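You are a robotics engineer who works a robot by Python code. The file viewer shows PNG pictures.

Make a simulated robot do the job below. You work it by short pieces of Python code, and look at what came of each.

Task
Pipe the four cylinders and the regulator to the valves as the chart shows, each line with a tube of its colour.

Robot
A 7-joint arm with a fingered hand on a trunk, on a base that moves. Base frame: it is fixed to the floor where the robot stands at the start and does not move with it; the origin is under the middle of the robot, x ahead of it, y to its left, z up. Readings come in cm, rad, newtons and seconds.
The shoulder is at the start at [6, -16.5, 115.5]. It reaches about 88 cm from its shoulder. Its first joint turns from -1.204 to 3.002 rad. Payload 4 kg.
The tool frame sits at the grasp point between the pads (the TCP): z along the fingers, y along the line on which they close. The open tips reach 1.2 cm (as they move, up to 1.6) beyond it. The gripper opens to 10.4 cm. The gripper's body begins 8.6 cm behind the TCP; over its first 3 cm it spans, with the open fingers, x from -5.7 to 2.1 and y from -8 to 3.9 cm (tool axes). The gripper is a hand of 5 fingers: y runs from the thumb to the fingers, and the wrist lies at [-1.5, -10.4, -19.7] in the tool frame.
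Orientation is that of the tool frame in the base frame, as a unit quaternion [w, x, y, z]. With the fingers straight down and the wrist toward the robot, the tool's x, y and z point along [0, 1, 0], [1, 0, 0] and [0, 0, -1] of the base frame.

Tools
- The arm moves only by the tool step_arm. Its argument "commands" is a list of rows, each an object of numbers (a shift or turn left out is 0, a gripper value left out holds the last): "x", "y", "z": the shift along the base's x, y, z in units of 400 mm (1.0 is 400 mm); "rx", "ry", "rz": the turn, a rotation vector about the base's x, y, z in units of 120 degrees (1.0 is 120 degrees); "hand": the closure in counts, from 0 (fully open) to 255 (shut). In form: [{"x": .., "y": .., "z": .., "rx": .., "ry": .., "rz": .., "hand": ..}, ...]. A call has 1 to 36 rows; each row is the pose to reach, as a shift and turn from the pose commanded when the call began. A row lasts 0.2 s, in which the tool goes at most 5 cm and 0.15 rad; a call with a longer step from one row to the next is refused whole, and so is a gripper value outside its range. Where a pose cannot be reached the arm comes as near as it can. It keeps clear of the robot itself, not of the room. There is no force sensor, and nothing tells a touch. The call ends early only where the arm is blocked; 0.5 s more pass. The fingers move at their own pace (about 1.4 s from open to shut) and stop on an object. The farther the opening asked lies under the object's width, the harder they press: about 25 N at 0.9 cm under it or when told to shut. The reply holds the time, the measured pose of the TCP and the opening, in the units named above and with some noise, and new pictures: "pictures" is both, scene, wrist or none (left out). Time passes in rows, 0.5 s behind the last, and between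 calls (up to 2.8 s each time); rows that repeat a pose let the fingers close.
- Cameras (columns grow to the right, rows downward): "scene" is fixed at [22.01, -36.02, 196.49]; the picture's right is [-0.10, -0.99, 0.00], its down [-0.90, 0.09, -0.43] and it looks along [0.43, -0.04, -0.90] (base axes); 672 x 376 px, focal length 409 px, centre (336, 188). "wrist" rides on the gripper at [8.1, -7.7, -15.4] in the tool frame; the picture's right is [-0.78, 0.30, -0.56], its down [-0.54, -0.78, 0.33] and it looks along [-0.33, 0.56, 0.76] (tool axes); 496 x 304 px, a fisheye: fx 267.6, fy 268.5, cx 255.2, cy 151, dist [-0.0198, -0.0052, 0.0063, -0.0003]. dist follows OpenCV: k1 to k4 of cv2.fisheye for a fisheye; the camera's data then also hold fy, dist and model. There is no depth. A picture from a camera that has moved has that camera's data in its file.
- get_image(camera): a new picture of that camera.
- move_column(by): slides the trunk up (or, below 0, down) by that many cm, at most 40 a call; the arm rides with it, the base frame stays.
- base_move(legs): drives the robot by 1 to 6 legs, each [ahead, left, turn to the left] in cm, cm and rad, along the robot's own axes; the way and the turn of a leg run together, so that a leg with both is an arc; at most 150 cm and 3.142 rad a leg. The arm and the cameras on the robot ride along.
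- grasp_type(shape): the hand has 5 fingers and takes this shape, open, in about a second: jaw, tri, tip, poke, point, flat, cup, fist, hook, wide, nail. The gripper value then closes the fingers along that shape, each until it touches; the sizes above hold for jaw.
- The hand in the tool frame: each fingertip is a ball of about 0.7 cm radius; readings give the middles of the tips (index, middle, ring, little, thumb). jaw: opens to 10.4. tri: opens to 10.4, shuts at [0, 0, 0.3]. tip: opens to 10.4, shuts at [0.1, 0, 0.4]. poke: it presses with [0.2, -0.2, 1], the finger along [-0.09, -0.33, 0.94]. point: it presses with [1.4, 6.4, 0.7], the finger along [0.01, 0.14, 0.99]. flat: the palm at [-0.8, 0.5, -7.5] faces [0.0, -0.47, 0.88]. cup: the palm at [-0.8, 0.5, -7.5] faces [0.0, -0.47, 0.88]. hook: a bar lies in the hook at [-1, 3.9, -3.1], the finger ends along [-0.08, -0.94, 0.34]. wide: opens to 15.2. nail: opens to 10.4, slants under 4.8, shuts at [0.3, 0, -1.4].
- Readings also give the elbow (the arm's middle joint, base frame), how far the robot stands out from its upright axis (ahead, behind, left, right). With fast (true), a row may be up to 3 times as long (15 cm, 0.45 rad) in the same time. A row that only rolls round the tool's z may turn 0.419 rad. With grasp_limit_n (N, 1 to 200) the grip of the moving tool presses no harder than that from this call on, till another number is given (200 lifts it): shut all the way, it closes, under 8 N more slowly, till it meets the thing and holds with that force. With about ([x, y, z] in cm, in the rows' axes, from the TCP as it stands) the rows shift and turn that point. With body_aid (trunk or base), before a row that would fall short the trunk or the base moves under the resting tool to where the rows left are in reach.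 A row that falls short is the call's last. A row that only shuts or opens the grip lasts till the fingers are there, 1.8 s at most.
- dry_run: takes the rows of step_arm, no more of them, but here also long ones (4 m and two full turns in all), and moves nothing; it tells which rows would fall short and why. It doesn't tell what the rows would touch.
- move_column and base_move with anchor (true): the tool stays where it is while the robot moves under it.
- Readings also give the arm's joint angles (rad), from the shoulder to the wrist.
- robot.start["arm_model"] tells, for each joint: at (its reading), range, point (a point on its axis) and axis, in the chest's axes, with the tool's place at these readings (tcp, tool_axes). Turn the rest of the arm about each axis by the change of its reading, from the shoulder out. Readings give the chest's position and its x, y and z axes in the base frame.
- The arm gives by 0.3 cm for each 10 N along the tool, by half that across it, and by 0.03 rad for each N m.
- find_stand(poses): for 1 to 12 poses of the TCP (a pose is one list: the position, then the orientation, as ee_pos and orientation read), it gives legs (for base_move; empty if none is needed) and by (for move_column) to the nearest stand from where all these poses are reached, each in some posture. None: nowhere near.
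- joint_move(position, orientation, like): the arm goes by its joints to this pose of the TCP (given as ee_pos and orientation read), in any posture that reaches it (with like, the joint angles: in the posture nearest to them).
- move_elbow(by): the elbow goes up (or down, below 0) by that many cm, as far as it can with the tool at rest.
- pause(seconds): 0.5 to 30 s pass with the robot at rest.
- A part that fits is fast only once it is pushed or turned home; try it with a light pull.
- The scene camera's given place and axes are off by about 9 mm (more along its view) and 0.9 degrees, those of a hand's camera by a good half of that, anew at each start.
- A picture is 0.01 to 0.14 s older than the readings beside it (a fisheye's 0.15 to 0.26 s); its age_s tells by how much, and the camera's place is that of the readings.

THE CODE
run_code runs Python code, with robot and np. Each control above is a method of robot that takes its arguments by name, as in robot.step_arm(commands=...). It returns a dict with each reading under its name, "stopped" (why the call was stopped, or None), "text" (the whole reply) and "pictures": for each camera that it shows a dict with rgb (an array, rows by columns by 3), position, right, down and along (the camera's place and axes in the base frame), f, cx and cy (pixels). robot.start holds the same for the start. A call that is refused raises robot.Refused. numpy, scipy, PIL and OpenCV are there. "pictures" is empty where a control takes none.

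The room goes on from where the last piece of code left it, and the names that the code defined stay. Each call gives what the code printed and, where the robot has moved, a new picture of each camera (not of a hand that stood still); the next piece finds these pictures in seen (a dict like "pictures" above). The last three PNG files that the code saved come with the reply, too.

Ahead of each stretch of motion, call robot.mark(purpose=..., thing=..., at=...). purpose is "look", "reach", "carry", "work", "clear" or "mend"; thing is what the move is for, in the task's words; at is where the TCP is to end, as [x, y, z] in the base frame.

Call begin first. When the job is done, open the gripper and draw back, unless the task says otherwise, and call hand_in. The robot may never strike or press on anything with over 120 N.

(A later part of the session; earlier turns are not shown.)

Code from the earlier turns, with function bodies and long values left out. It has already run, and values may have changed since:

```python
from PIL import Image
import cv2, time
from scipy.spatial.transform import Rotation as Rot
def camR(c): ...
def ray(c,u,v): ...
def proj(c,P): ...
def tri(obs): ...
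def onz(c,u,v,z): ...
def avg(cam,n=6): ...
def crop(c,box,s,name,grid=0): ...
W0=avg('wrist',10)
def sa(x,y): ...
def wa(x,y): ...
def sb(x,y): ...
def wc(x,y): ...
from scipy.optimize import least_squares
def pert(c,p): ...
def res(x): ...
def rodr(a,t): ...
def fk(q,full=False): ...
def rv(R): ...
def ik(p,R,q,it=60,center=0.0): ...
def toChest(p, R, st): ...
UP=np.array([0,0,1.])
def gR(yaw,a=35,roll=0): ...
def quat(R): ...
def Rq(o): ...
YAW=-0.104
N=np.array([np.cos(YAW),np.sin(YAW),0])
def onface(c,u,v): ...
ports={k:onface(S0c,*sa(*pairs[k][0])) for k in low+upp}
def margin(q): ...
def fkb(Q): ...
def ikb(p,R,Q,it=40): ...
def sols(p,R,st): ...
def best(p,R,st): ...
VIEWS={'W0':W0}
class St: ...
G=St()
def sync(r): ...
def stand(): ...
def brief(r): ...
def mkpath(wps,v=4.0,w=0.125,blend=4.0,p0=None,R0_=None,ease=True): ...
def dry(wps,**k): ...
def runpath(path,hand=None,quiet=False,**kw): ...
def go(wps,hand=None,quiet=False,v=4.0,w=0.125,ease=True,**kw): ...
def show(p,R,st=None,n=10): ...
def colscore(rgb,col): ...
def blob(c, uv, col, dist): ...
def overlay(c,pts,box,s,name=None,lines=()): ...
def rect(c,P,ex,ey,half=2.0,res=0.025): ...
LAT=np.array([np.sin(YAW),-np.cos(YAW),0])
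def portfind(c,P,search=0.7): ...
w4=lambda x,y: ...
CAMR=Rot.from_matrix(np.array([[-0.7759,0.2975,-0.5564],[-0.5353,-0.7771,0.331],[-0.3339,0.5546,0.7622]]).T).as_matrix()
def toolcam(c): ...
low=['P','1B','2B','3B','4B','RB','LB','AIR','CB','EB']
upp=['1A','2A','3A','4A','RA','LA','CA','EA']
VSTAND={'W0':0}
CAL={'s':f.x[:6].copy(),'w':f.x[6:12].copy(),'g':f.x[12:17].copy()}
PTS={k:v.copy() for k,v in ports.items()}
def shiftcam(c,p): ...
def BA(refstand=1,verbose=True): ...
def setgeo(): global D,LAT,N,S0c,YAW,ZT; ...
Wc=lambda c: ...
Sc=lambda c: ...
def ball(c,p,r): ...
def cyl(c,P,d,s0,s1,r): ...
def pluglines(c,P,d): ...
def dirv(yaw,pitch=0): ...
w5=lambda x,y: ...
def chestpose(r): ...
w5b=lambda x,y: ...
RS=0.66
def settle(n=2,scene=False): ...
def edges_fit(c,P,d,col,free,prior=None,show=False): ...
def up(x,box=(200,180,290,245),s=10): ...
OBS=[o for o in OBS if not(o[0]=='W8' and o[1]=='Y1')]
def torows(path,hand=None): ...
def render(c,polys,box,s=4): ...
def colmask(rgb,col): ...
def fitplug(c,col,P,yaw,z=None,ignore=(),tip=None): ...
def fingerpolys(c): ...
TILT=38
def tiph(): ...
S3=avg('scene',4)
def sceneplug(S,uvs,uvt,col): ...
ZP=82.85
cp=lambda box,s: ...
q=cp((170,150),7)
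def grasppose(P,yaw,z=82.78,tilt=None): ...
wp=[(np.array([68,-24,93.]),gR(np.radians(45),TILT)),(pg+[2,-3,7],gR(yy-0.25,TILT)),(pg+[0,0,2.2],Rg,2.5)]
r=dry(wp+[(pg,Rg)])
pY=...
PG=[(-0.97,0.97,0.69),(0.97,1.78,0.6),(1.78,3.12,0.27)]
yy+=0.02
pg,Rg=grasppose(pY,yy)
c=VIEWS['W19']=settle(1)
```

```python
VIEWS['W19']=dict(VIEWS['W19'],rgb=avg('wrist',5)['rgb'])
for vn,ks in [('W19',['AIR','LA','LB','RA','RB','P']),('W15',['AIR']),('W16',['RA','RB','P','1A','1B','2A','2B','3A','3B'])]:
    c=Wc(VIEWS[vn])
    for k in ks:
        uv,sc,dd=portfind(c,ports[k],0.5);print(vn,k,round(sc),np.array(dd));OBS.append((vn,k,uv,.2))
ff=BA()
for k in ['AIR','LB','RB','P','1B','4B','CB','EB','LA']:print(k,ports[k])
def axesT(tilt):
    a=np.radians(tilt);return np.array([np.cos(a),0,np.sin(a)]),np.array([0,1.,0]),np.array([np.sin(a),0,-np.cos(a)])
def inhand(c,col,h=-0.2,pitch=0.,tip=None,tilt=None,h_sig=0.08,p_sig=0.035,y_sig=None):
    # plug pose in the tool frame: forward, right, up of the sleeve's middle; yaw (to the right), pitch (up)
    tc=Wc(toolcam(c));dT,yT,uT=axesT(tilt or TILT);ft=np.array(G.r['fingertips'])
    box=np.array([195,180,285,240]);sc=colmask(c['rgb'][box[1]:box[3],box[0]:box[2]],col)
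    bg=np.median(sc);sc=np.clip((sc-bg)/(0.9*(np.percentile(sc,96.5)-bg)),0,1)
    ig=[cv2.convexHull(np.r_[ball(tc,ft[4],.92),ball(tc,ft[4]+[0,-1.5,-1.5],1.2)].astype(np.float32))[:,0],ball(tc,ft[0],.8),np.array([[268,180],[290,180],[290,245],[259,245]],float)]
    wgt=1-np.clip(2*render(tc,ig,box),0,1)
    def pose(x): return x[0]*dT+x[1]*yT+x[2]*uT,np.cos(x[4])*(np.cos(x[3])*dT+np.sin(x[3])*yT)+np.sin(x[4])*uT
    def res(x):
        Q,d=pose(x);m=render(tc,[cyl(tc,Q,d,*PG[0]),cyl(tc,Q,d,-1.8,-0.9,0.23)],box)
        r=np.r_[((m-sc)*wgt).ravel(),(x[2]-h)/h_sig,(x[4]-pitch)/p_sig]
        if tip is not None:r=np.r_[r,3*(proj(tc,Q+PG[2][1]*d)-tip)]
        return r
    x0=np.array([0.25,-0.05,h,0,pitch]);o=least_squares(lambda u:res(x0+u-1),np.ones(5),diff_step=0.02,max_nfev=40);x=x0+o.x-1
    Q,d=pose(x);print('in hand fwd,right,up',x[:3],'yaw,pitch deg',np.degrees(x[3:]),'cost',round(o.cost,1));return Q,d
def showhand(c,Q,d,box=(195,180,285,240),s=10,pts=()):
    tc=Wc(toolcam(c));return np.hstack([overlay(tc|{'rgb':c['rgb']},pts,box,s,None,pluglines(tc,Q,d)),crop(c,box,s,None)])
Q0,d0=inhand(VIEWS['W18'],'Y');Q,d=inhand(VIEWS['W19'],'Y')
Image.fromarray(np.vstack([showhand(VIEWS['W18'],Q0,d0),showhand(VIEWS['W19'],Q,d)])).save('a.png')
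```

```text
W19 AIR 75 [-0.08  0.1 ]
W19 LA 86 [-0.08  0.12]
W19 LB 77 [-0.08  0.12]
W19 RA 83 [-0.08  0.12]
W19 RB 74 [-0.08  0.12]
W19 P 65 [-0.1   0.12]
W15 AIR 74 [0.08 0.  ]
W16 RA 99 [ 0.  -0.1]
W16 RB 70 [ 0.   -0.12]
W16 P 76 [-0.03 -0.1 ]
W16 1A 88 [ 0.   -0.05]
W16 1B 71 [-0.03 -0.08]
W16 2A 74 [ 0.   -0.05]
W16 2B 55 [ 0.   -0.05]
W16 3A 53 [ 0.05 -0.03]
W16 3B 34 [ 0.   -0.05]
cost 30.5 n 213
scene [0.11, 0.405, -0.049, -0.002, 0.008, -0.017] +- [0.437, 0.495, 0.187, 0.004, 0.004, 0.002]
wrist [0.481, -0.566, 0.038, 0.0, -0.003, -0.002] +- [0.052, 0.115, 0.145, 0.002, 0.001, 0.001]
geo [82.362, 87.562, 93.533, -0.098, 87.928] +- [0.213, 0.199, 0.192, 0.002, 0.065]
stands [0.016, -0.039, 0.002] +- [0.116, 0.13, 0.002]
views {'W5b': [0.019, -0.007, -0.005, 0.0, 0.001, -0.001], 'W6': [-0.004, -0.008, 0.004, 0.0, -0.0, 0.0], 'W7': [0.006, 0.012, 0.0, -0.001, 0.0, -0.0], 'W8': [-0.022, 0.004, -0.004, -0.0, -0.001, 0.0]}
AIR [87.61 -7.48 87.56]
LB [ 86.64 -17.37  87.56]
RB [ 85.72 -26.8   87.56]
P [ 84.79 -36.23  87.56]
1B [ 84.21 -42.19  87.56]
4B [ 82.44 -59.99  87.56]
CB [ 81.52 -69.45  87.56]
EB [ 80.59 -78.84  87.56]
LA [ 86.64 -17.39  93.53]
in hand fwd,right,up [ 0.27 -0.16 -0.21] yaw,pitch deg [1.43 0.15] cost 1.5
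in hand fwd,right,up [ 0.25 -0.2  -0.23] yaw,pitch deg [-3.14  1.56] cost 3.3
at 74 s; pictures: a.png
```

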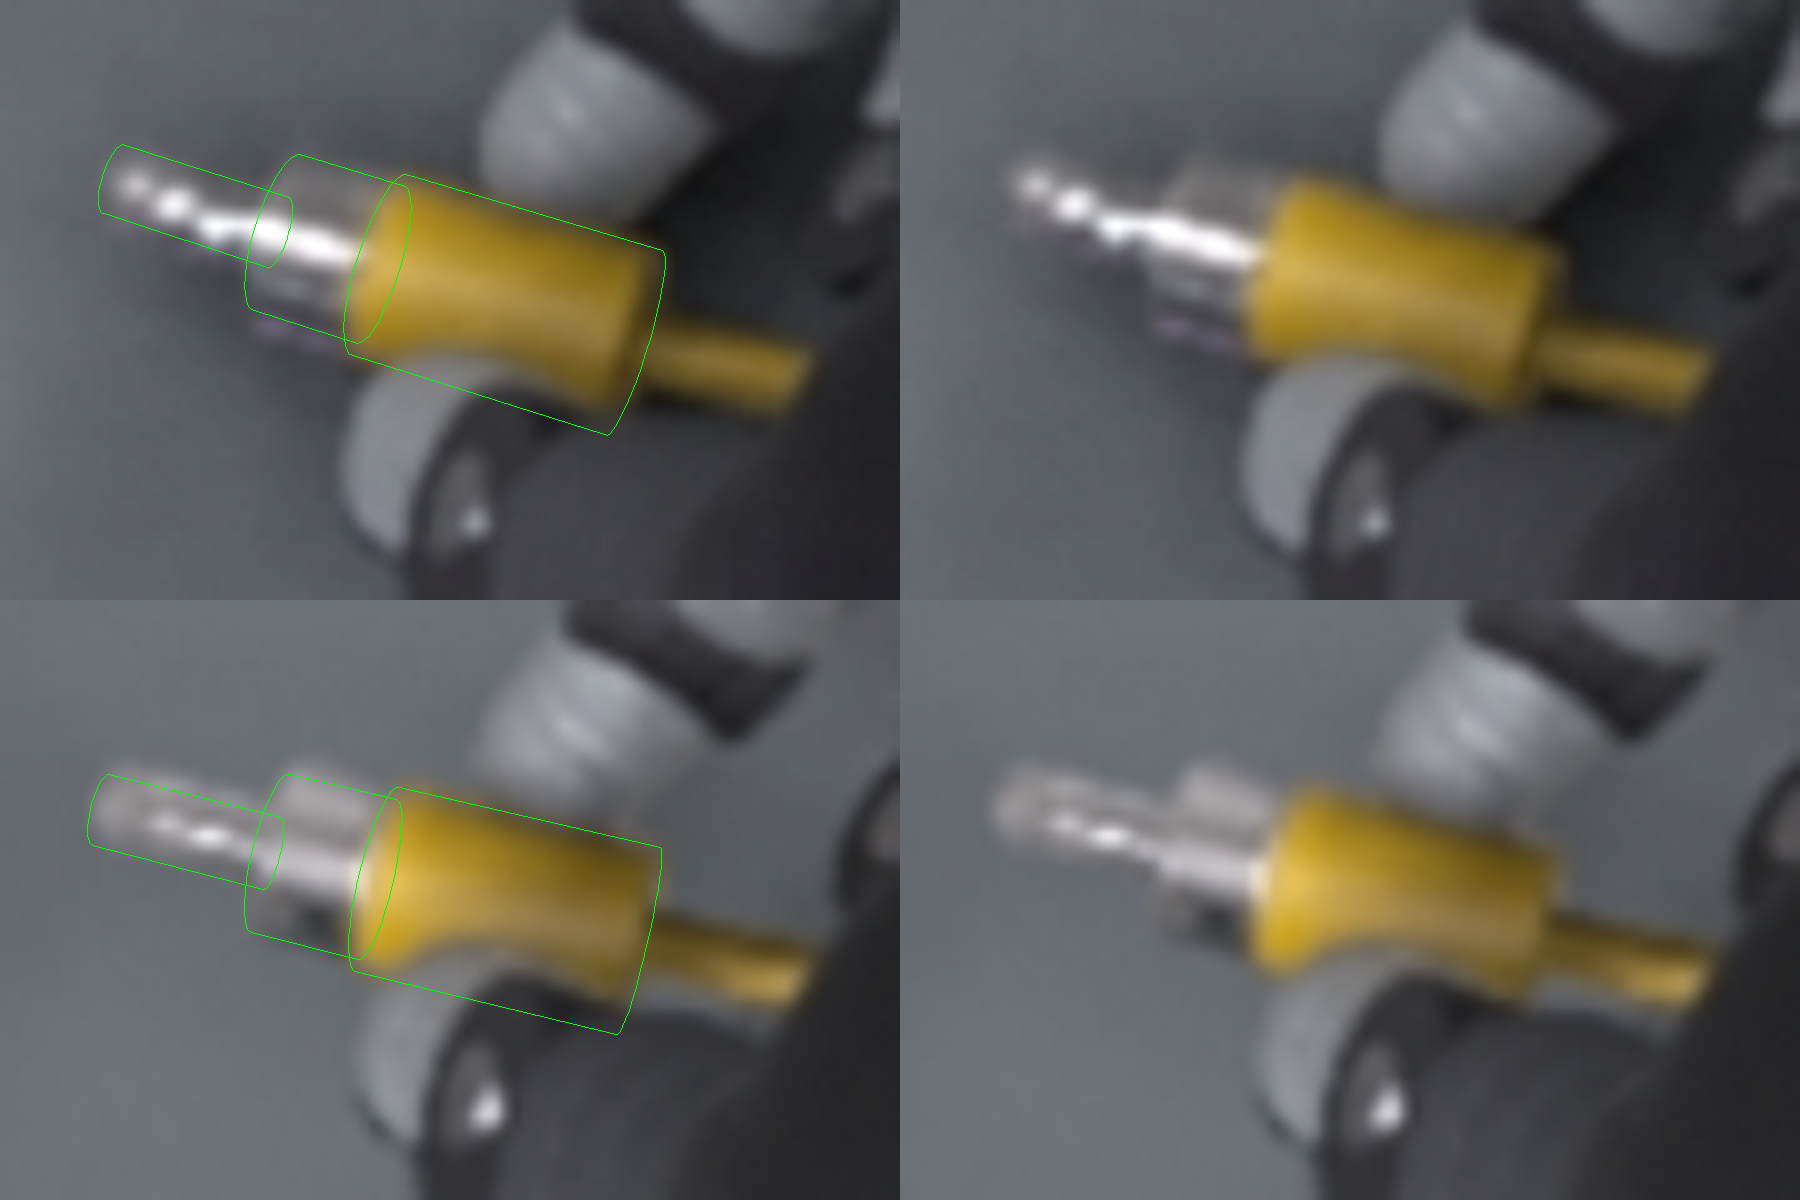

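```python
def aim(port,Q,d,gap,tilt=None,roll=0,full=True):
    # tool pose that puts the plug's tip 'gap' before the port, its axis along N
    R=gR(YAW,tilt or TILT,roll)
    if full:
        v=R@d;ax=np.cross(v,N);R=Rot.from_rotvec(ax/max(np.linalg.norm(ax),1e-9)*np.arcsin(np.linalg.norm(ax))).as_matrix()@R
    return port-gap*N-R@(Q+PG[2][1]*d),R
pp,Rp=aim(ports['AIR'],Q,d,2.0,full=False)
wp=[(pp-5*N+[0,0,2],gR(YAW+0.35,TILT)),(pp,Rp,2.0)]
r=dry(wp+[(pp+3.5*N,Rp)])
if 'every row' in r['text']:
    go(wp,v=3,w=0.11);print(G.r['fingertips'])
    c=VIEWS['W20']=settle(1);print(G.r['ee_pos'],G.r['finger_gap'],G.r['fingertips'])
    Q,d=inhand(c,'Y')
    Image.fromarray(showhand(c,Q,d,(165,170,285,245),8,[proj(Wc(c),ports['AIR'])])).save('a.png')
```

```text
16 rows: every row is in reach
fingertips at the last pose, as now bent (base frame): [[85.9, -8.9, 87.4], [81.8, -6.9, 91.5], [80.1, -6.5, 91.0], [78.9, -6.3, 90.7], [86.1, -6.5, 87.5]]
t 78.1 pos [82.13, -7.41, 87.81] gap 0.79 stopped None q [0.949, 0.079, -0.887, 1.183, -0.18, -1.857, 2.429] base [11.66, 1.06, -0.003] chestz 115.59
  err [-0.11 -0.09  0.11] 0.005
[[0.07, 1.15, 0.4], [-0.79, -0.42, -5.42], [-2.55, -0.58, -6.1], [-3.55, -0.63, -6.56], [0.11, -1.17, 0.28]]
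[82.13, -7.4, 87.78] 0.79 [[0.07, 1.15, 0.4], [-0.79, -0.42, -5.42], [-2.55, -0.58, -6.1], [-3.55, -0.63, -6.56], [0.11, -1.17, 0.28]]
in hand fwd,right,up [ 0.25 -0.21 -0.24] yaw,pitch deg [-2.09  2.57] cost 7.7
at 79 s; pictures: scene, wrist, a.png
```

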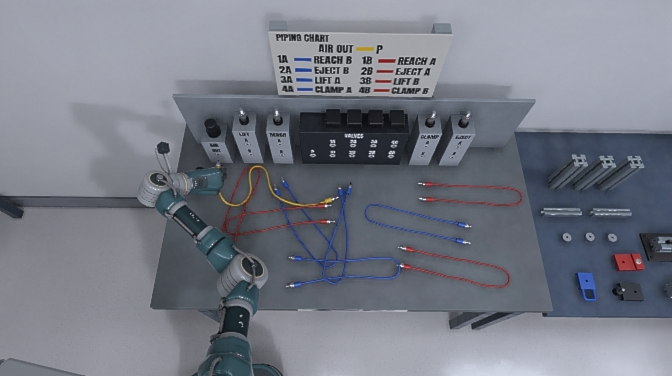

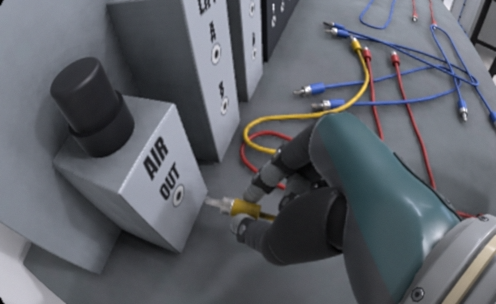

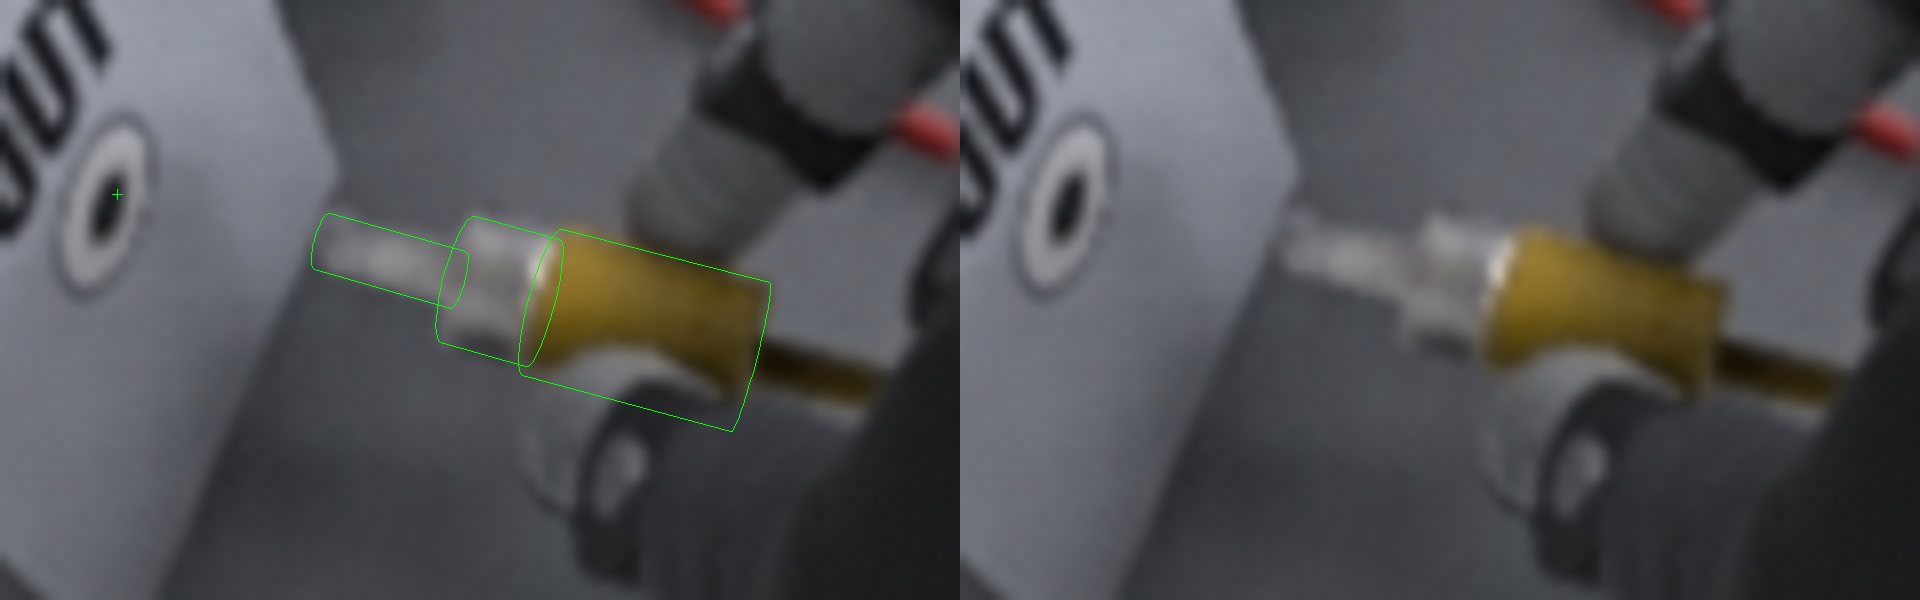

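```python
VIEWS['W20']=dict(VIEWS['W20'],rgb=avg('wrist',8)['rgb'])
c=Wc(VIEWS['W20'])
for k in ['AIR','LA','LB']:
    uv,sc,dd=portfind(c,ports[k],0.6);print(k,round(sc),np.array(dd),uv-proj(c,ports[k]));OBS.append(('W20',k,uv,.2))
ff=BA();print(ports['AIR'],ports['LB'])
c=Wc(VIEWS['W20'])
for k in ['AIR','LA','LB']:print(k,[o[2] for o in OBS if o[0]=='W20' and o[1]==k][0]-proj(c,ports[k]))
for v,n,uv,sg in OBS:
    if n=='AIR':cc=Sc(VIEWS[v]) if v[0]=='S' else Wc(VIEWS[v]);print(v,proj(cc,PTS[n])-uv)
Q,d=inhand(VIEWS['W20'],'Y')
def stretch(im):
    a=np.asarray(im).astype(float);lo,hi=np.percentile(a,1),np.percentile(a,99.7);return np.clip((a-lo)/(hi-lo)*255,0,255).astype(np.uint8)
cs=dict(VIEWS['W20']);cs['rgb']=np.clip((cs['rgb'].astype(float)-40)*2,0,255).astype(np.uint8)
Image.fromarray(showhand(cs,Q,d,(170,180,270,235),9,[proj(c,ports['AIR'])])).save('a.png')
Image.fromarray(np.hstack([rect(c,ports[k],LAT,-UP,2,0.0125) for k in ['AIR','LA','LB']])).save('b.png')
```

```text
AIR 56 [-0.15 -0.03] [-0.9   1.51]
LA 72 [-0.2   0.08] [-0.87  2.06]
LB 54 [-0.25 -0.05] [-1.03  1.39]
cost 34.1 n 219
scene [0.201, 0.452, -0.096, -0.002, 0.007, -0.017] +- [0.446, 0.504, 0.187, 0.004, 0.004, 0.002]
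wrist [0.481, -0.558, 0.081, -0.0, -0.003, -0.001] +- [0.048, 0.112, 0.142, 0.001, 0.001, 0.001]
geo [82.257, 87.443, 93.422, -0.099, 87.995] +- [0.207, 0.191, 0.187, 0.002, 0.053]
stands [-0.026, -0.034, 0.002] +- [0.114, 0.132, 0.002]
views {'W5b': [0.021, -0.008, -0.004, 0.0, 0.001, -0.001], 'W6': [-0.003, -0.008, 0.005, 0.0, -0.0, 0.0], 'W7': [0.008, 0.012, 0.001, -0.001, 0.0, -0.0], 'W8': [-0.02, 0.004, -0.004, -0.0, -0.001, 0.0]}
[87.68 -7.46 87.44] [ 86.71 -17.37  87.44]
AIR [-0.3   0.81]
LA [-0.27  1.13]
LB [-0.39  0.78]
W0 [-0.05  0.06]
W2 [-0.11  0.3 ]
W3 [-0.36  0.45]
S0 [-0.02 -0.29]
W19 [ 0.52 -0.25]
W15 [-0.42 -0.1 ]
W20 [ 0.3  -0.81]
in hand fwd,right,up [ 0.25 -0.2  -0.24] yaw,pitch deg [-2.73  2.62] cost 7.9
at 79 s; pictures: a.png, b.png
```

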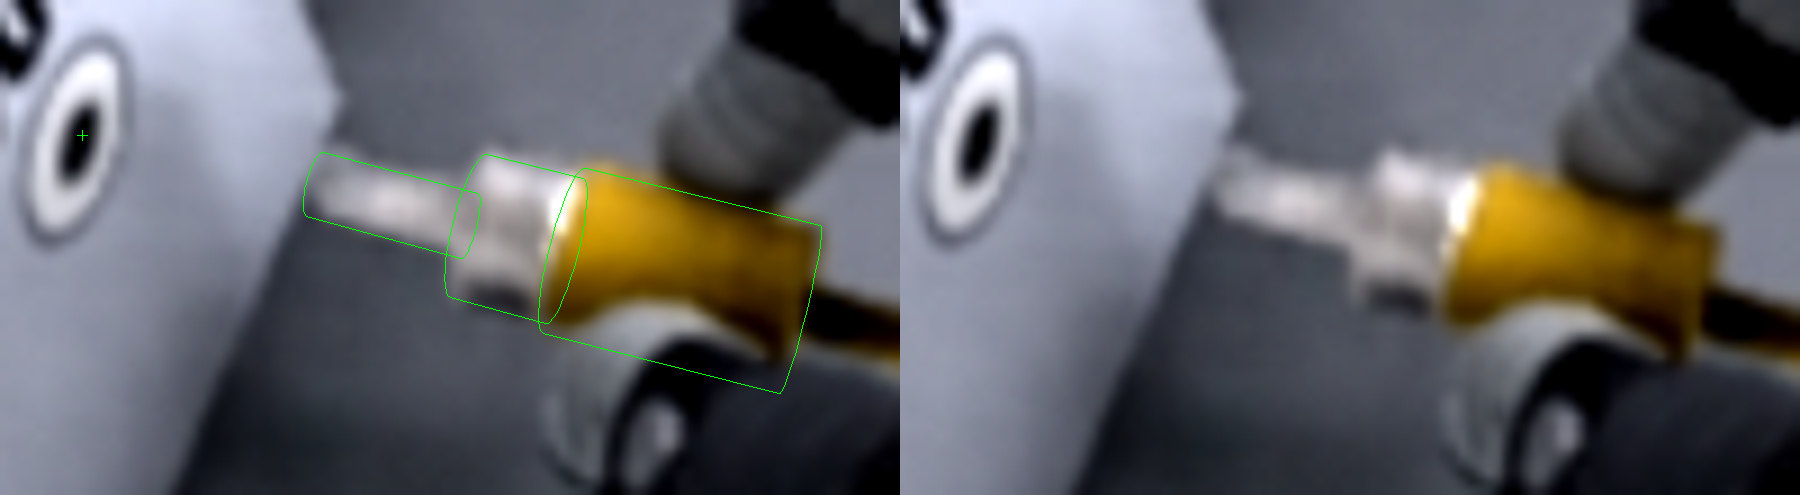

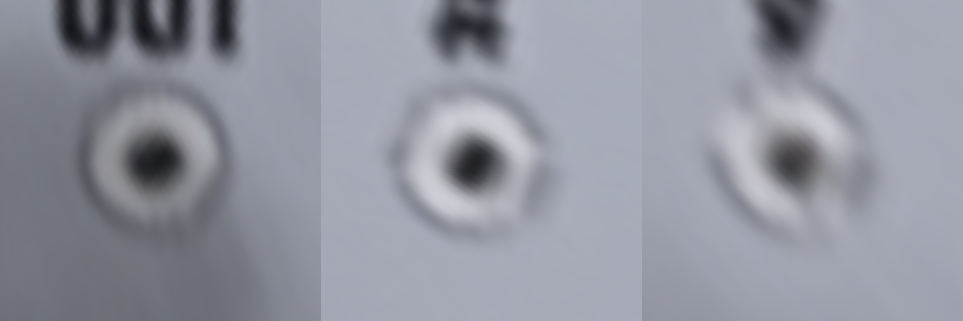

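```python
def camtool(c): return camR(c)@CAMR.T   # tool orientation that belongs to this picture
def portrel(c,k):
    cc=Wc(c);uv,sc,dd=portfind(cc,ports[k],0.5);dist=np.linalg.norm(ports[k]-cc['position'])
    tc=Wc(toolcam(c));Pt=tc['position']+ray(tc,*uv)*dist
    print('port',k,'score',round(sc),'px off',uv-proj(cc,ports[k]));return Pt,uv
def offs(c,Pt,Q,d):
    R=camtool(c);v=R@(Pt-Q-PG[2][1]*d);dw=R@d
    o=np.array([v@N,v@LAT,v[2]]);print('tip->port: ahead,right,up',o,' axis yaw(right),pitch deg',np.degrees([dw@LAT,dw[2]]));return o,dw
def lineup(c,Pt,Q,d,gap,kp=0.7,ky=1.0):
    o,dw=offs(c,Pt,Q,d);Rc=camtool(c)
    dR=Rot.from_rotvec(ky*(dw@LAT)*UP-kp*dw[2]*LAT).as_matrix()
    T=Rc@(Q+PG[2][1]*d)
    return G.p+(o[0]-gap)*N+o[1]*LAT+o[2]*UP+T-dR@T,dR@G.R
c=VIEWS['W20'];Pt,uv=portrel(c,'AIR');p1,R1=lineup(c,Pt,Q,d,0.4);print(p1-G.p)
go([(p1,R1)],v=0.8,w=0.03)
c=VIEWS['W21']=settle(6);print(G.r['ee_pos'],G.r['finger_gap'],G.r['fingertips'])
Q,d=inhand(c,'Y',h=-0.25);Pt,uv=portrel(c,'AIR');offs(c,Pt,Q,d)
def boost(c,k=1.8,o=35):
    cs=dict(c);cs['rgb']=np.clip((c['rgb'].astype(float)-o)*k,0,255).astype(np.uint8);return cs
Image.fromarray(showhand(boost(c),Q,d,(180,180,270,235),10,[uv])).save('a.png')
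```

```text
port AIR score 56 px off [-0.4   0.82]
tip->port: ahead,right,up [ 2.22 -0.22 -0.19]  axis yaw(right),pitch deg [-2.68  2.76]
[ 1.84  0.2  -0.07]
t 80.4 pos [84.21, -7.11, 87.75] gap 0.79 stopped None q [1.018, 0.005, -0.862, 0.995, -0.171, -1.817, 2.433] base [11.66, 1.06, -0.003] chestz 115.59
  err [0.13 0.01 0.12] 0.004
[84.2, -7.12, 87.73] 0.79 [[0.07, 1.15, 0.4], [-0.79, -0.42, -5.42], [-2.55, -0.58, -6.1], [-3.55, -0.63, -6.56], [0.11, -1.17, 0.28]]
in hand fwd,right,up [ 0.25 -0.2  -0.29] yaw,pitch deg [-2.38  2.72] cost 8.3
port AIR score 34 px off [-1.13 -0.44]
tip->port: ahead,right,up [ 0.35  0.12 -0.04]  axis yaw(right),pitch deg [0.41 0.82]
at 81 s; pictures: scene, wrist, a.png
```

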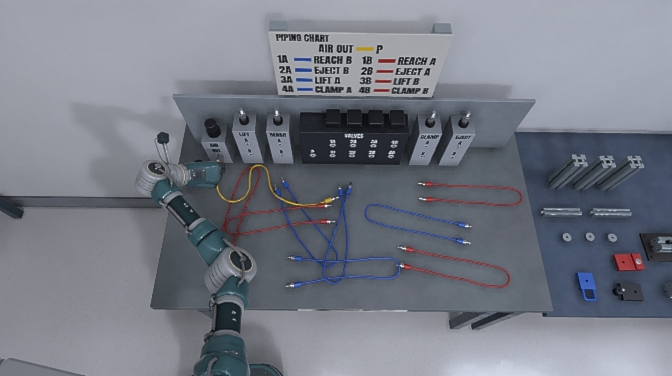

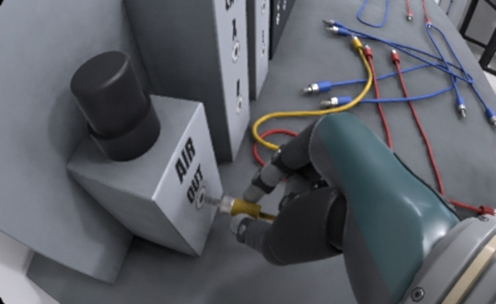

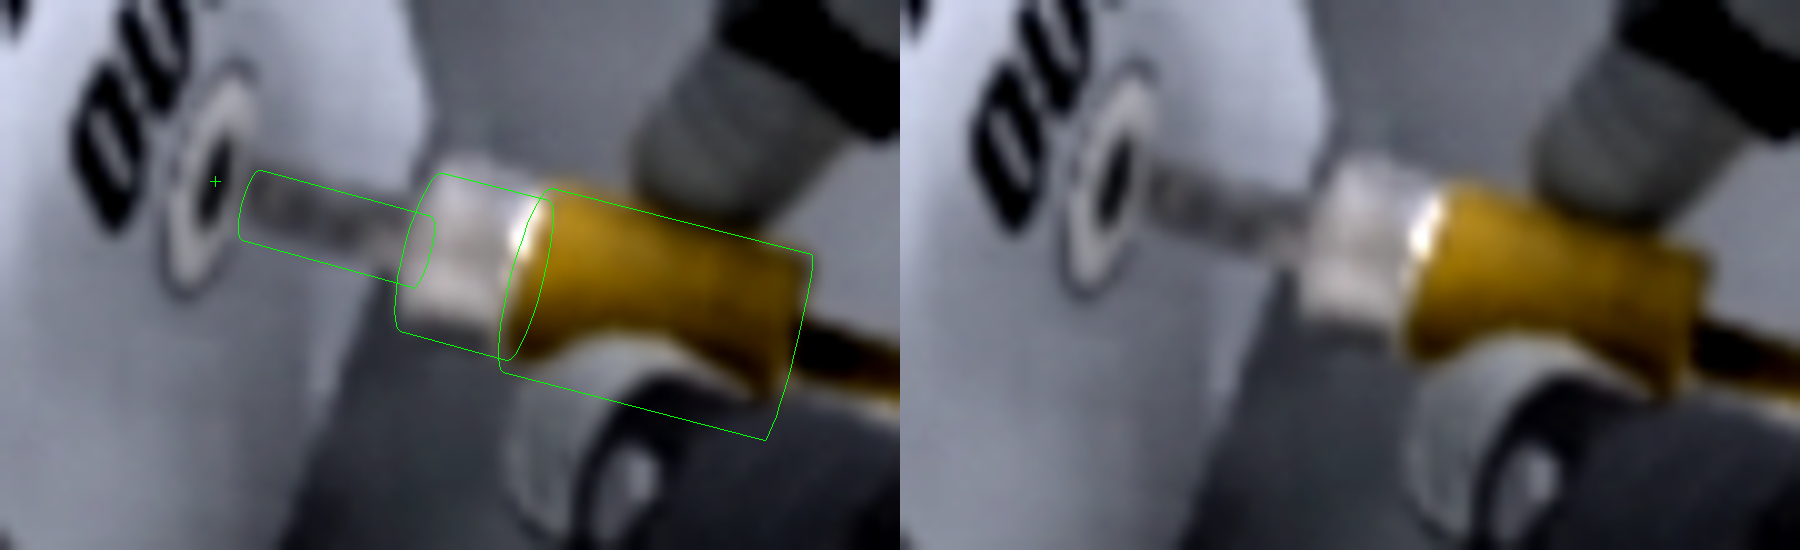

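```python
robot.mark(purpose="work",thing="yellow tube end into AIR OUT",at=(G.p+1.8*N).tolist())
p1=G.p+0.07*LAT-0.04*UP
go([(p1+0.15*N,G.R,0.3),(p1+1.15*N,G.R,0.4)])
c=VIEWS['W22']=settle(4);print(G.r['ee_pos'],G.r['finger_gap'],G.r['fingertips'])
Q,d=inhand(c,'Y',h=-0.25)
Image.fromarray(showhand(boost(c),Q,d,(180,180,270,235),10,[proj(Wc(c),ports['AIR'])])).save('a.png')
```

```text
t 82.9 pos [85.28, -7.26, 87.56] gap 0.0 stopped None q [1.044, -0.016, -0.855, 0.918, -0.171, -1.772, 2.431] base [11.66, 1.06, -0.003] chestz 115.59
  err [ 0.06  0.05 -0.03] 0.005
[85.27, -7.27, 87.54] 0.0 [[0.2, 0.56, 0.33], [-0.89, -0.33, -5.11], [-2.51, -0.71, -6.02], [-3.6, -0.74, -6.6], [-0.03, -0.48, 0.34]]
in hand fwd,right,up [-0.16 -1.04 -0.25] yaw,pitch deg [-31.3   -0.02] cost 74.1
at 83 s; pictures: scene, wrist, a.png
```

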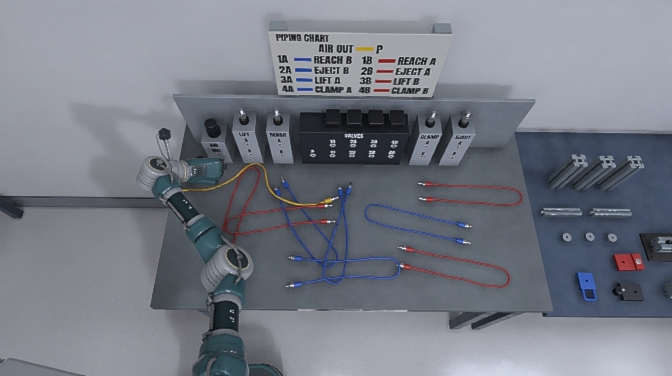

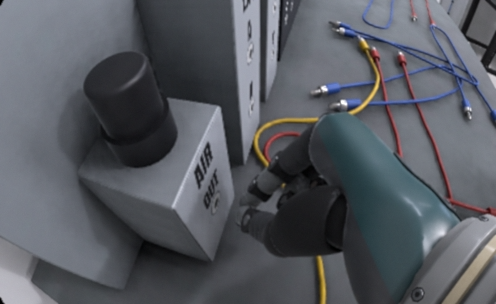

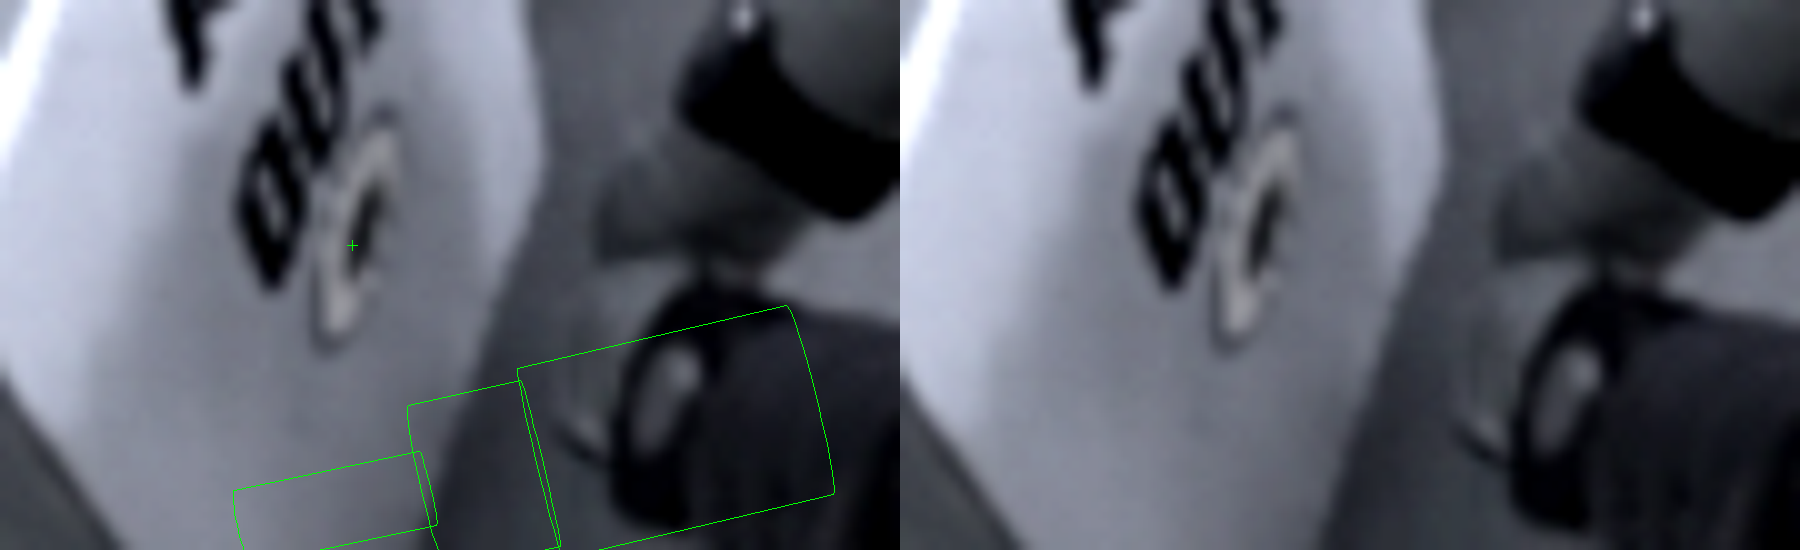

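```python
robot.mark(purpose="mend",thing="yellow tube end that popped out of the pinch",at=[72,-2,100])
wp=[(G.p-4*N+[0,0,3],G.R),(np.array([70,-4,98.]),gR(np.radians(75),TILT))]
r=dry(wp)
if 'every row' in r['text']:
    go(wp,hand=175)
    c=VIEWS['W23']=settle(3);crop(c,(0,0,496,304),3,'a.png');S4=avg('scene',4);crop(S4,(140,140,280,240),8,'b.png')
```

```text
15 rows: every row is in reach
fingertips at the last pose, as now bent (base frame): [[70.6, -3.7, 97.8], [68.6, -7.7, 101.5], [67.9, -9.3, 101.2], [67.5, -10.4, 101.0], [69.6, -3.7, 97.8]]
t 87.0 pos [69.98, -3.91, 98.02] gap 3.38 stopped None q [0.843, 0.707, -0.73, 2.018, 0.735, -1.271, 1.424] base [11.66, 1.06, -0.003] chestz 115.5
  err [-0.02  0.09  0.02] 0.004
at 87 s; pictures: scene, wrist, a.png, b.png
```

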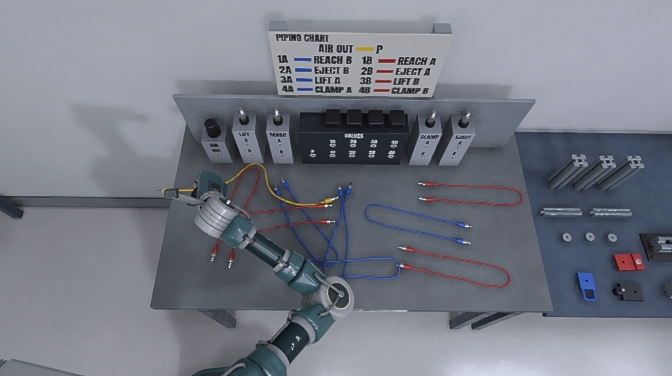

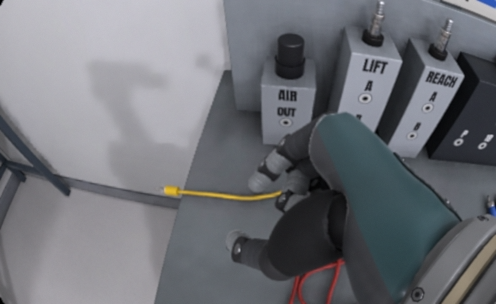

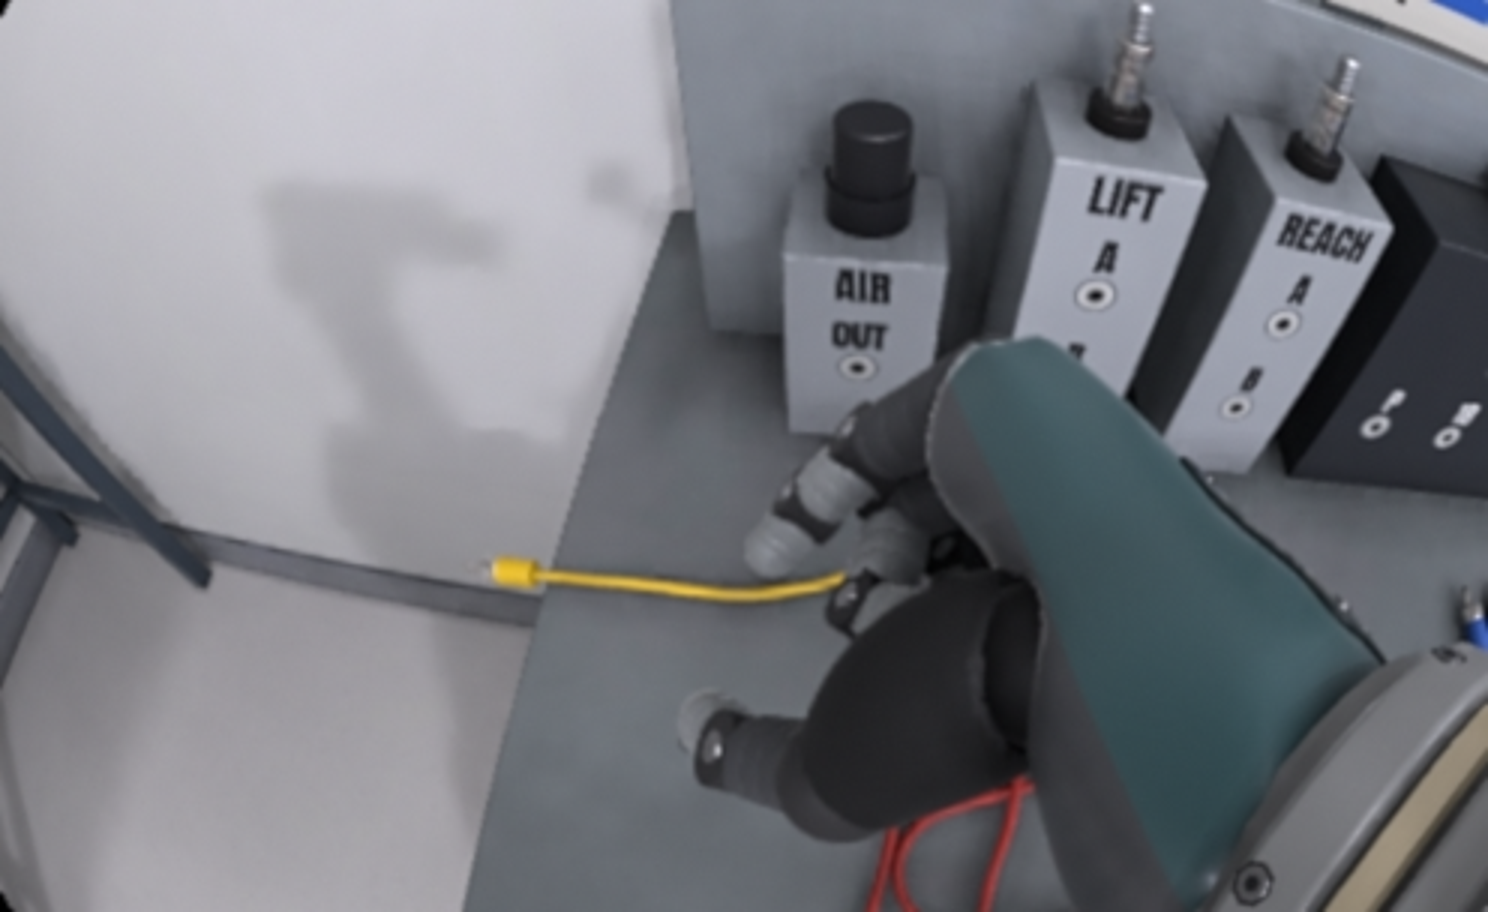

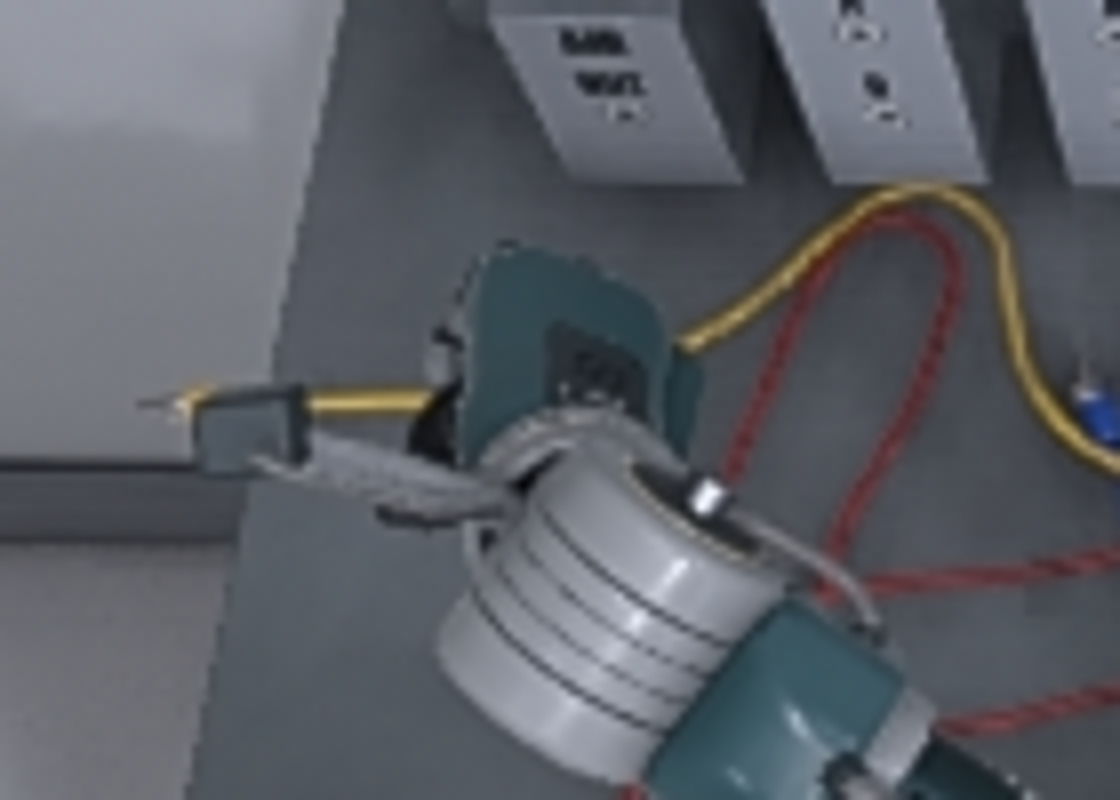

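```python
c=Wc(VIEWS['W23'])
for k in ['AIR','LA','RA','RB','P','1B']:
    uv,sc,dd=portfind(c,ports[k],0.5);print(k,round(sc),np.array(dd));OBS.append(('W23',k,uv,.2))
pY,yy=fitplug(c,'Y',onz(c,*wc(515,573),82.35),np.radians(85));print(pY,np.degrees(yy))
q=cp((140,140),8);print(tri([(c,*wc(468,568)),(Sc(S4),*q(140,405))]),onz(Sc(S4),*q(140,405),82.0))
Rg=gR(yy,30);pg=pY-Rg@np.array([0.03,-0.05,0.35])
wp=[(pg+[0,-2,6],Rg),(pg+[0,0,2.2],Rg,2)]
r=dry(wp+[(pg,Rg)])
if 'every row' in r['text']:
    go(wp,hand=182)
    c=VIEWS['W24']=settle(3);c=Wc(c);overlay(c,[],(190,150,320,270),7,'a.png',pluglines(c,pY,dirv(yy)))
    S5=avg('scene',4);crop(S5,(140,160,220,220),10,'b.png')
```

```text
AIR 52 [0.05 0.03]
LA 75 [0.1  0.03]
RA 67 [0.08 0.05]
RB 55 [0.1  0.05]
P 42 [0.08 0.08]
1B 36 [0.08 0.08]
[79.09  8.72 82.35] 86.89146094337812
(array([81.39, 13.63, 78.25]), [array([ 0.04, -0.46]), array([0.01, 0.25])]) [79.57 12.05 82.  ]
9 rows: every row is in reach
fingertips at the last pose, as now bent (base frame): [[81.4, 8.6, 82.3], [78.6, 5.4, 86.2], [78.2, 3.6, 86.1], [78.0, 2.4, 86.2], [76.6, 8.8, 82.4]]
t 89.4 pos [79.07, 8.74, 84.82] gap 3.01 stopped None q [0.925, 0.29, -0.969, 1.365, 0.637, -0.977, 1.094] base [11.66, 1.06, -0.003] chestz 115.62
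  err [-0.06  0.22 -0.02] 0.008
at 90 s; pictures: scene, wrist, a.png, b.png
```

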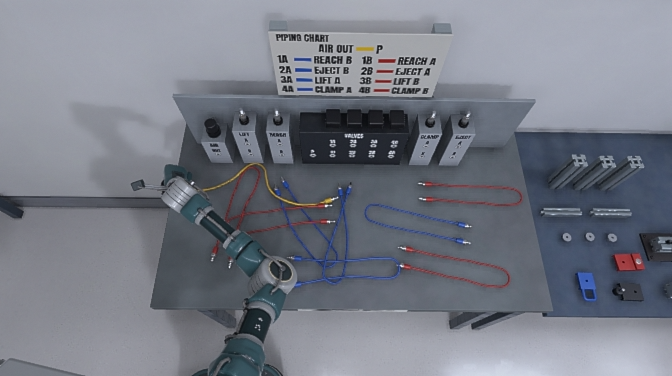

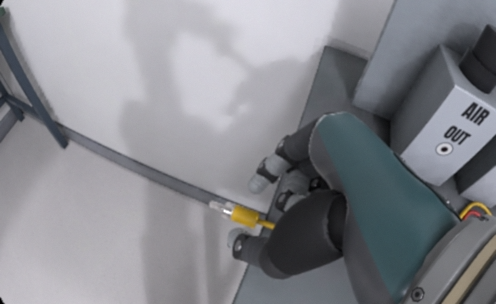

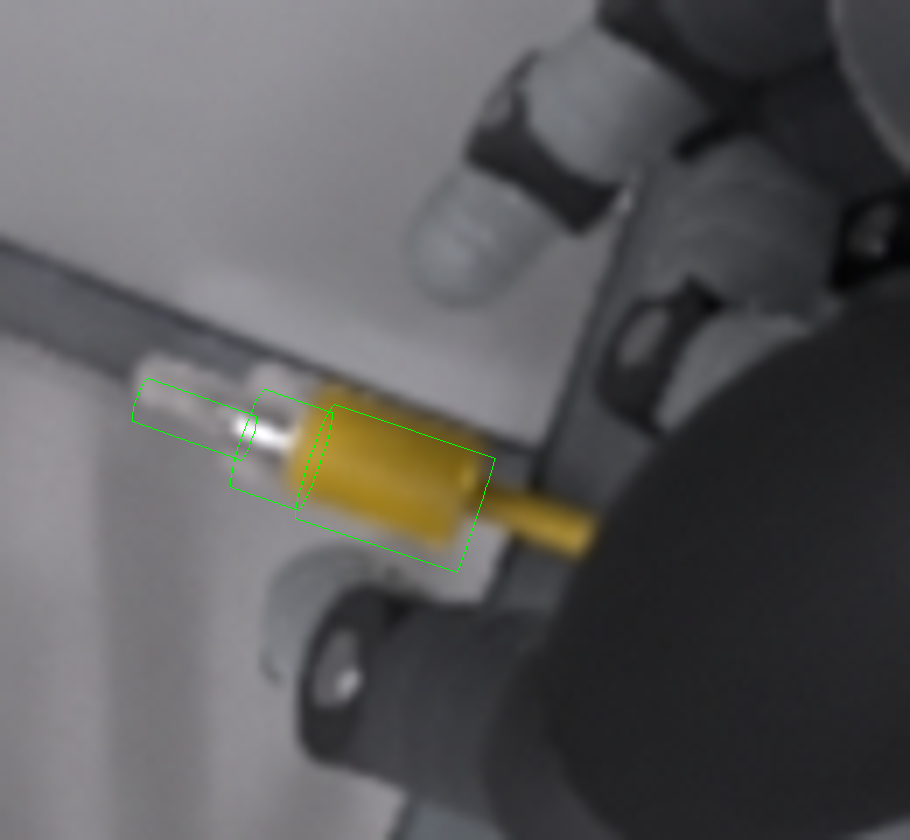

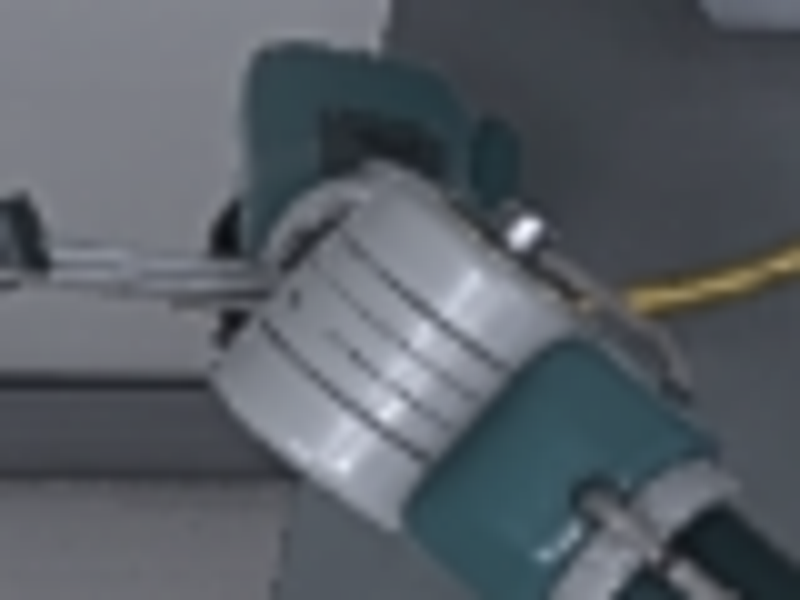

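```python
TOOLOBS=[(np.array([-0.02,2.41,0.38]),np.array([256.55,182.5])),(np.array([0.01,1.99,0.44]),np.array([255.5,185.2])),(np.array([0.29,2.05,-1.18]),np.array([264.3,180.5])),(np.array([0.12,0.99,0.35]),np.array([249.8,196.0])),(np.array([0.12,5.83,0.16]),np.array([269.2,145.7])),
 (np.array(G.r['fingertips'][0]),cp((190,150),7)(463,246))]
import inspect
src=open('ba.py').read() if False else None
def BA(refstand=1,verbose=True,vn=0.0025):
    names=sorted({o[1] for o in OBS});vs=sorted({o[0] for o in OBS if o[0][0]=='W'});sts=sorted({VSTAND.get(v,1) for v in vs}-{refstand})
    byv={}
    for v,n,uv,sg in OBS: byv.setdefault(v,[]).append((names.index(n),uv,sg))
    byv={v:(np.array([a[0] for a in l]),np.array([a[1] for a in l]),np.array([a[2] for a in l])[:,None]) for v,l in byv.items()}
    i1=17+3*len(sts);i2=i1+6*len(vs)
    isl=np.array([n in low for n in names]);isu=np.array([n in upp for n in names]);isc=np.array([n=='corner' for n in names]);ist=np.array([n.endswith('t') for n in names]);isp=~(isl|isu|isc|ist)
    def res(x):
        zt,zl,zu,yaw,d=x[12:17];P=x[i2:].reshape(-1,3);n=np.array([np.cos(yaw),np.sin(yaw),0])
        r=[x[:3]/0.6,x[3:6]/0.009,x[6:9]/0.35,x[9:12]/0.005,(x[17:i1].reshape(-1,3)/[.3,.3,.004]).ravel(),(x[i1:i2].reshape(-1,6)/[.03,.03,.03,vn,vn,vn]).ravel()]
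        for v,(ii,uv,sg) in byv.items():
            if v[0]=='S':c=pert(VIEWS[v],x[:6])
            else:
                j=vs.index(v);c=pert(VIEWS[v],x[6:12]+x[i1+6*j:i1+6*j+6]);s=VSTAND.get(v,1)
                if s!=refstand:j=sts.index(s);c=shiftcam(c,x[17+3*j:20+3*j])
            r.append(((proj(c,P[ii])-uv)/sg).ravel())
        tc=pert(toolcam(W0),x[6:12])
        for p,uv in TOOLOBS:r.append((proj(tc,p)-uv)/0.9)
        r+=[(P[isl,2]-zl)/.02,(P[isu,2]-zu)/.02,(P[isl|isu]@n-d)/.03,(P[isc,2]-zt)/.03,(P[isp,2]-zt-RS)/.06,(P[ist,2]-zt-RS)/.2]
        return np.concatenate(r)
    x0=np.r_[CAL['s'],CAL['w'],CAL['g'],np.zeros(i2-17),np.array([PTS[n] for n in names]).ravel()]
    ff=least_squares(res,x0,loss='soft_l1',x_scale='jac',max_nfev=40);x=ff.x;sd=np.sqrt(np.diag(np.linalg.inv(ff.jac.T@ff.jac)))
    CAL['s'],CAL['w'],CAL['g']=x[:6],x[6:12],x[12:17];CAL['st']={s:x[17+3*j:20+3*j] for j,s in enumerate(sts)}
    for n,p in zip(names,x[i2:].reshape(-1,3)):PTS[n]=p
    if verbose:
        print('cost',round(ff.cost,1),'n',len(ff.fun)-len(x))
        for nm,a,b in[('wrist',6,12),('geo',12,17),('stands',17,i1)]:print(nm,x[a:b].round(3).tolist(),'+-',sd[a:b].round(3).tolist())
    setgeo();return ff
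RS=0.69;BA()
tc=Wc(toolcam(W0));print([ (proj(tc,p)-uv).round(1).tolist() for p,uv in TOOLOBS])
def fit3d(cs,col,P,yaw,pitch,tips=None,igs=None):
    dat=[]
    for i,c in enumerate(cs):
        uv=proj(c,P);h=int(3.3*c['f']/np.linalg.norm(P-c['position']))+3
        box=np.array([max(0,int(uv[0])-h),max(0,int(uv[1])-h),min(496,int(uv[0])+h),min(304,int(uv[1])+h)])
        sc=colmask(c['rgb'][box[1]:box[3],box[0]:box[2]],col);bg=np.median(sc);sc=np.clip((sc-bg)/(0.85*(np.percentile(sc,97.5)-bg)),0,1)
        w=1-np.clip(2*render(c,igs[i],box),0,1) if igs and igs[i] else 1
        dat.append((c,box,sc,w))
    def res(x):
        d=dirv(x[3],x[4]);r=[[(x[4]-pitch)/0.15]]
        for i,(c,box,sc,w) in enumerate(dat):
            r.append(((render(c,[cyl(c,x[:3],d,*PG[0]),cyl(c,x[:3],d,-1.8,-0.9,0.22)],box)-sc)*w).ravel())
            if tips and tips[i] is not None:r.append(1.5*(proj(c,x[:3]+PG[2][1]*d)-tips[i]))
        return np.concatenate(r)
    x0=np.r_[P,yaw,pitch];o=least_squares(lambda u:res(x0+u-1),np.ones(5),diff_step=0.02,max_nfev=60);x=x0+o.x-1;print(x[:3],np.degrees(x[3:]),o.cost);return x
c1,c2=Wc(VIEWS['W23']),Wc(VIEWS['W24'])
x=fit3d([c1,c2],'Y',pY+[0.3,0.3,-0.3],yy,-0.15,igs=[None,fingerpolys(c2)])
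x=fit3d([c1,c2],'Y',x[:3],x[3],x[4],tips=[None,cp((190,150),7)(138,376)],igs=[None,fingerpolys(c2)])
Image.fromarray(np.hstack([overlay(c1,[],(145,165,205,215),14,None,pluglines(c1,x[:3],dirv(*x[3:]))),overlay(c2,[],(195,180,285,250),10,None,pluglines(c2,x[:3],dirv(*x[3:])))])).save('a.png')
```

```text
cost 36.0 n 241
wrist [0.455, -0.626, -0.029, 0.0, -0.002, -0.002] +- [0.037, 0.059, 0.086, 0.002, 0.001, 0.002]
geo [82.399, 87.61, 93.579, -0.099, 87.964] +- [0.144, 0.117, 0.111, 0.002, 0.058]
stands [-0.027, -0.086, 0.002] +- [0.126, 0.163, 0.003]
[[0.2, -0.7], [-1.2, 1.2], [-0.1, -2.0], [-0.0, 0.8], [0.0, -0.3], [-0.6, -1.1]]
[79.45  8.9  82.07] [84.65 -4.53] 44.97713205594615
[79.43  8.91 82.13] [85.64 -0.64] 47.73582256393737
at 90 s; pictures: a.png
```

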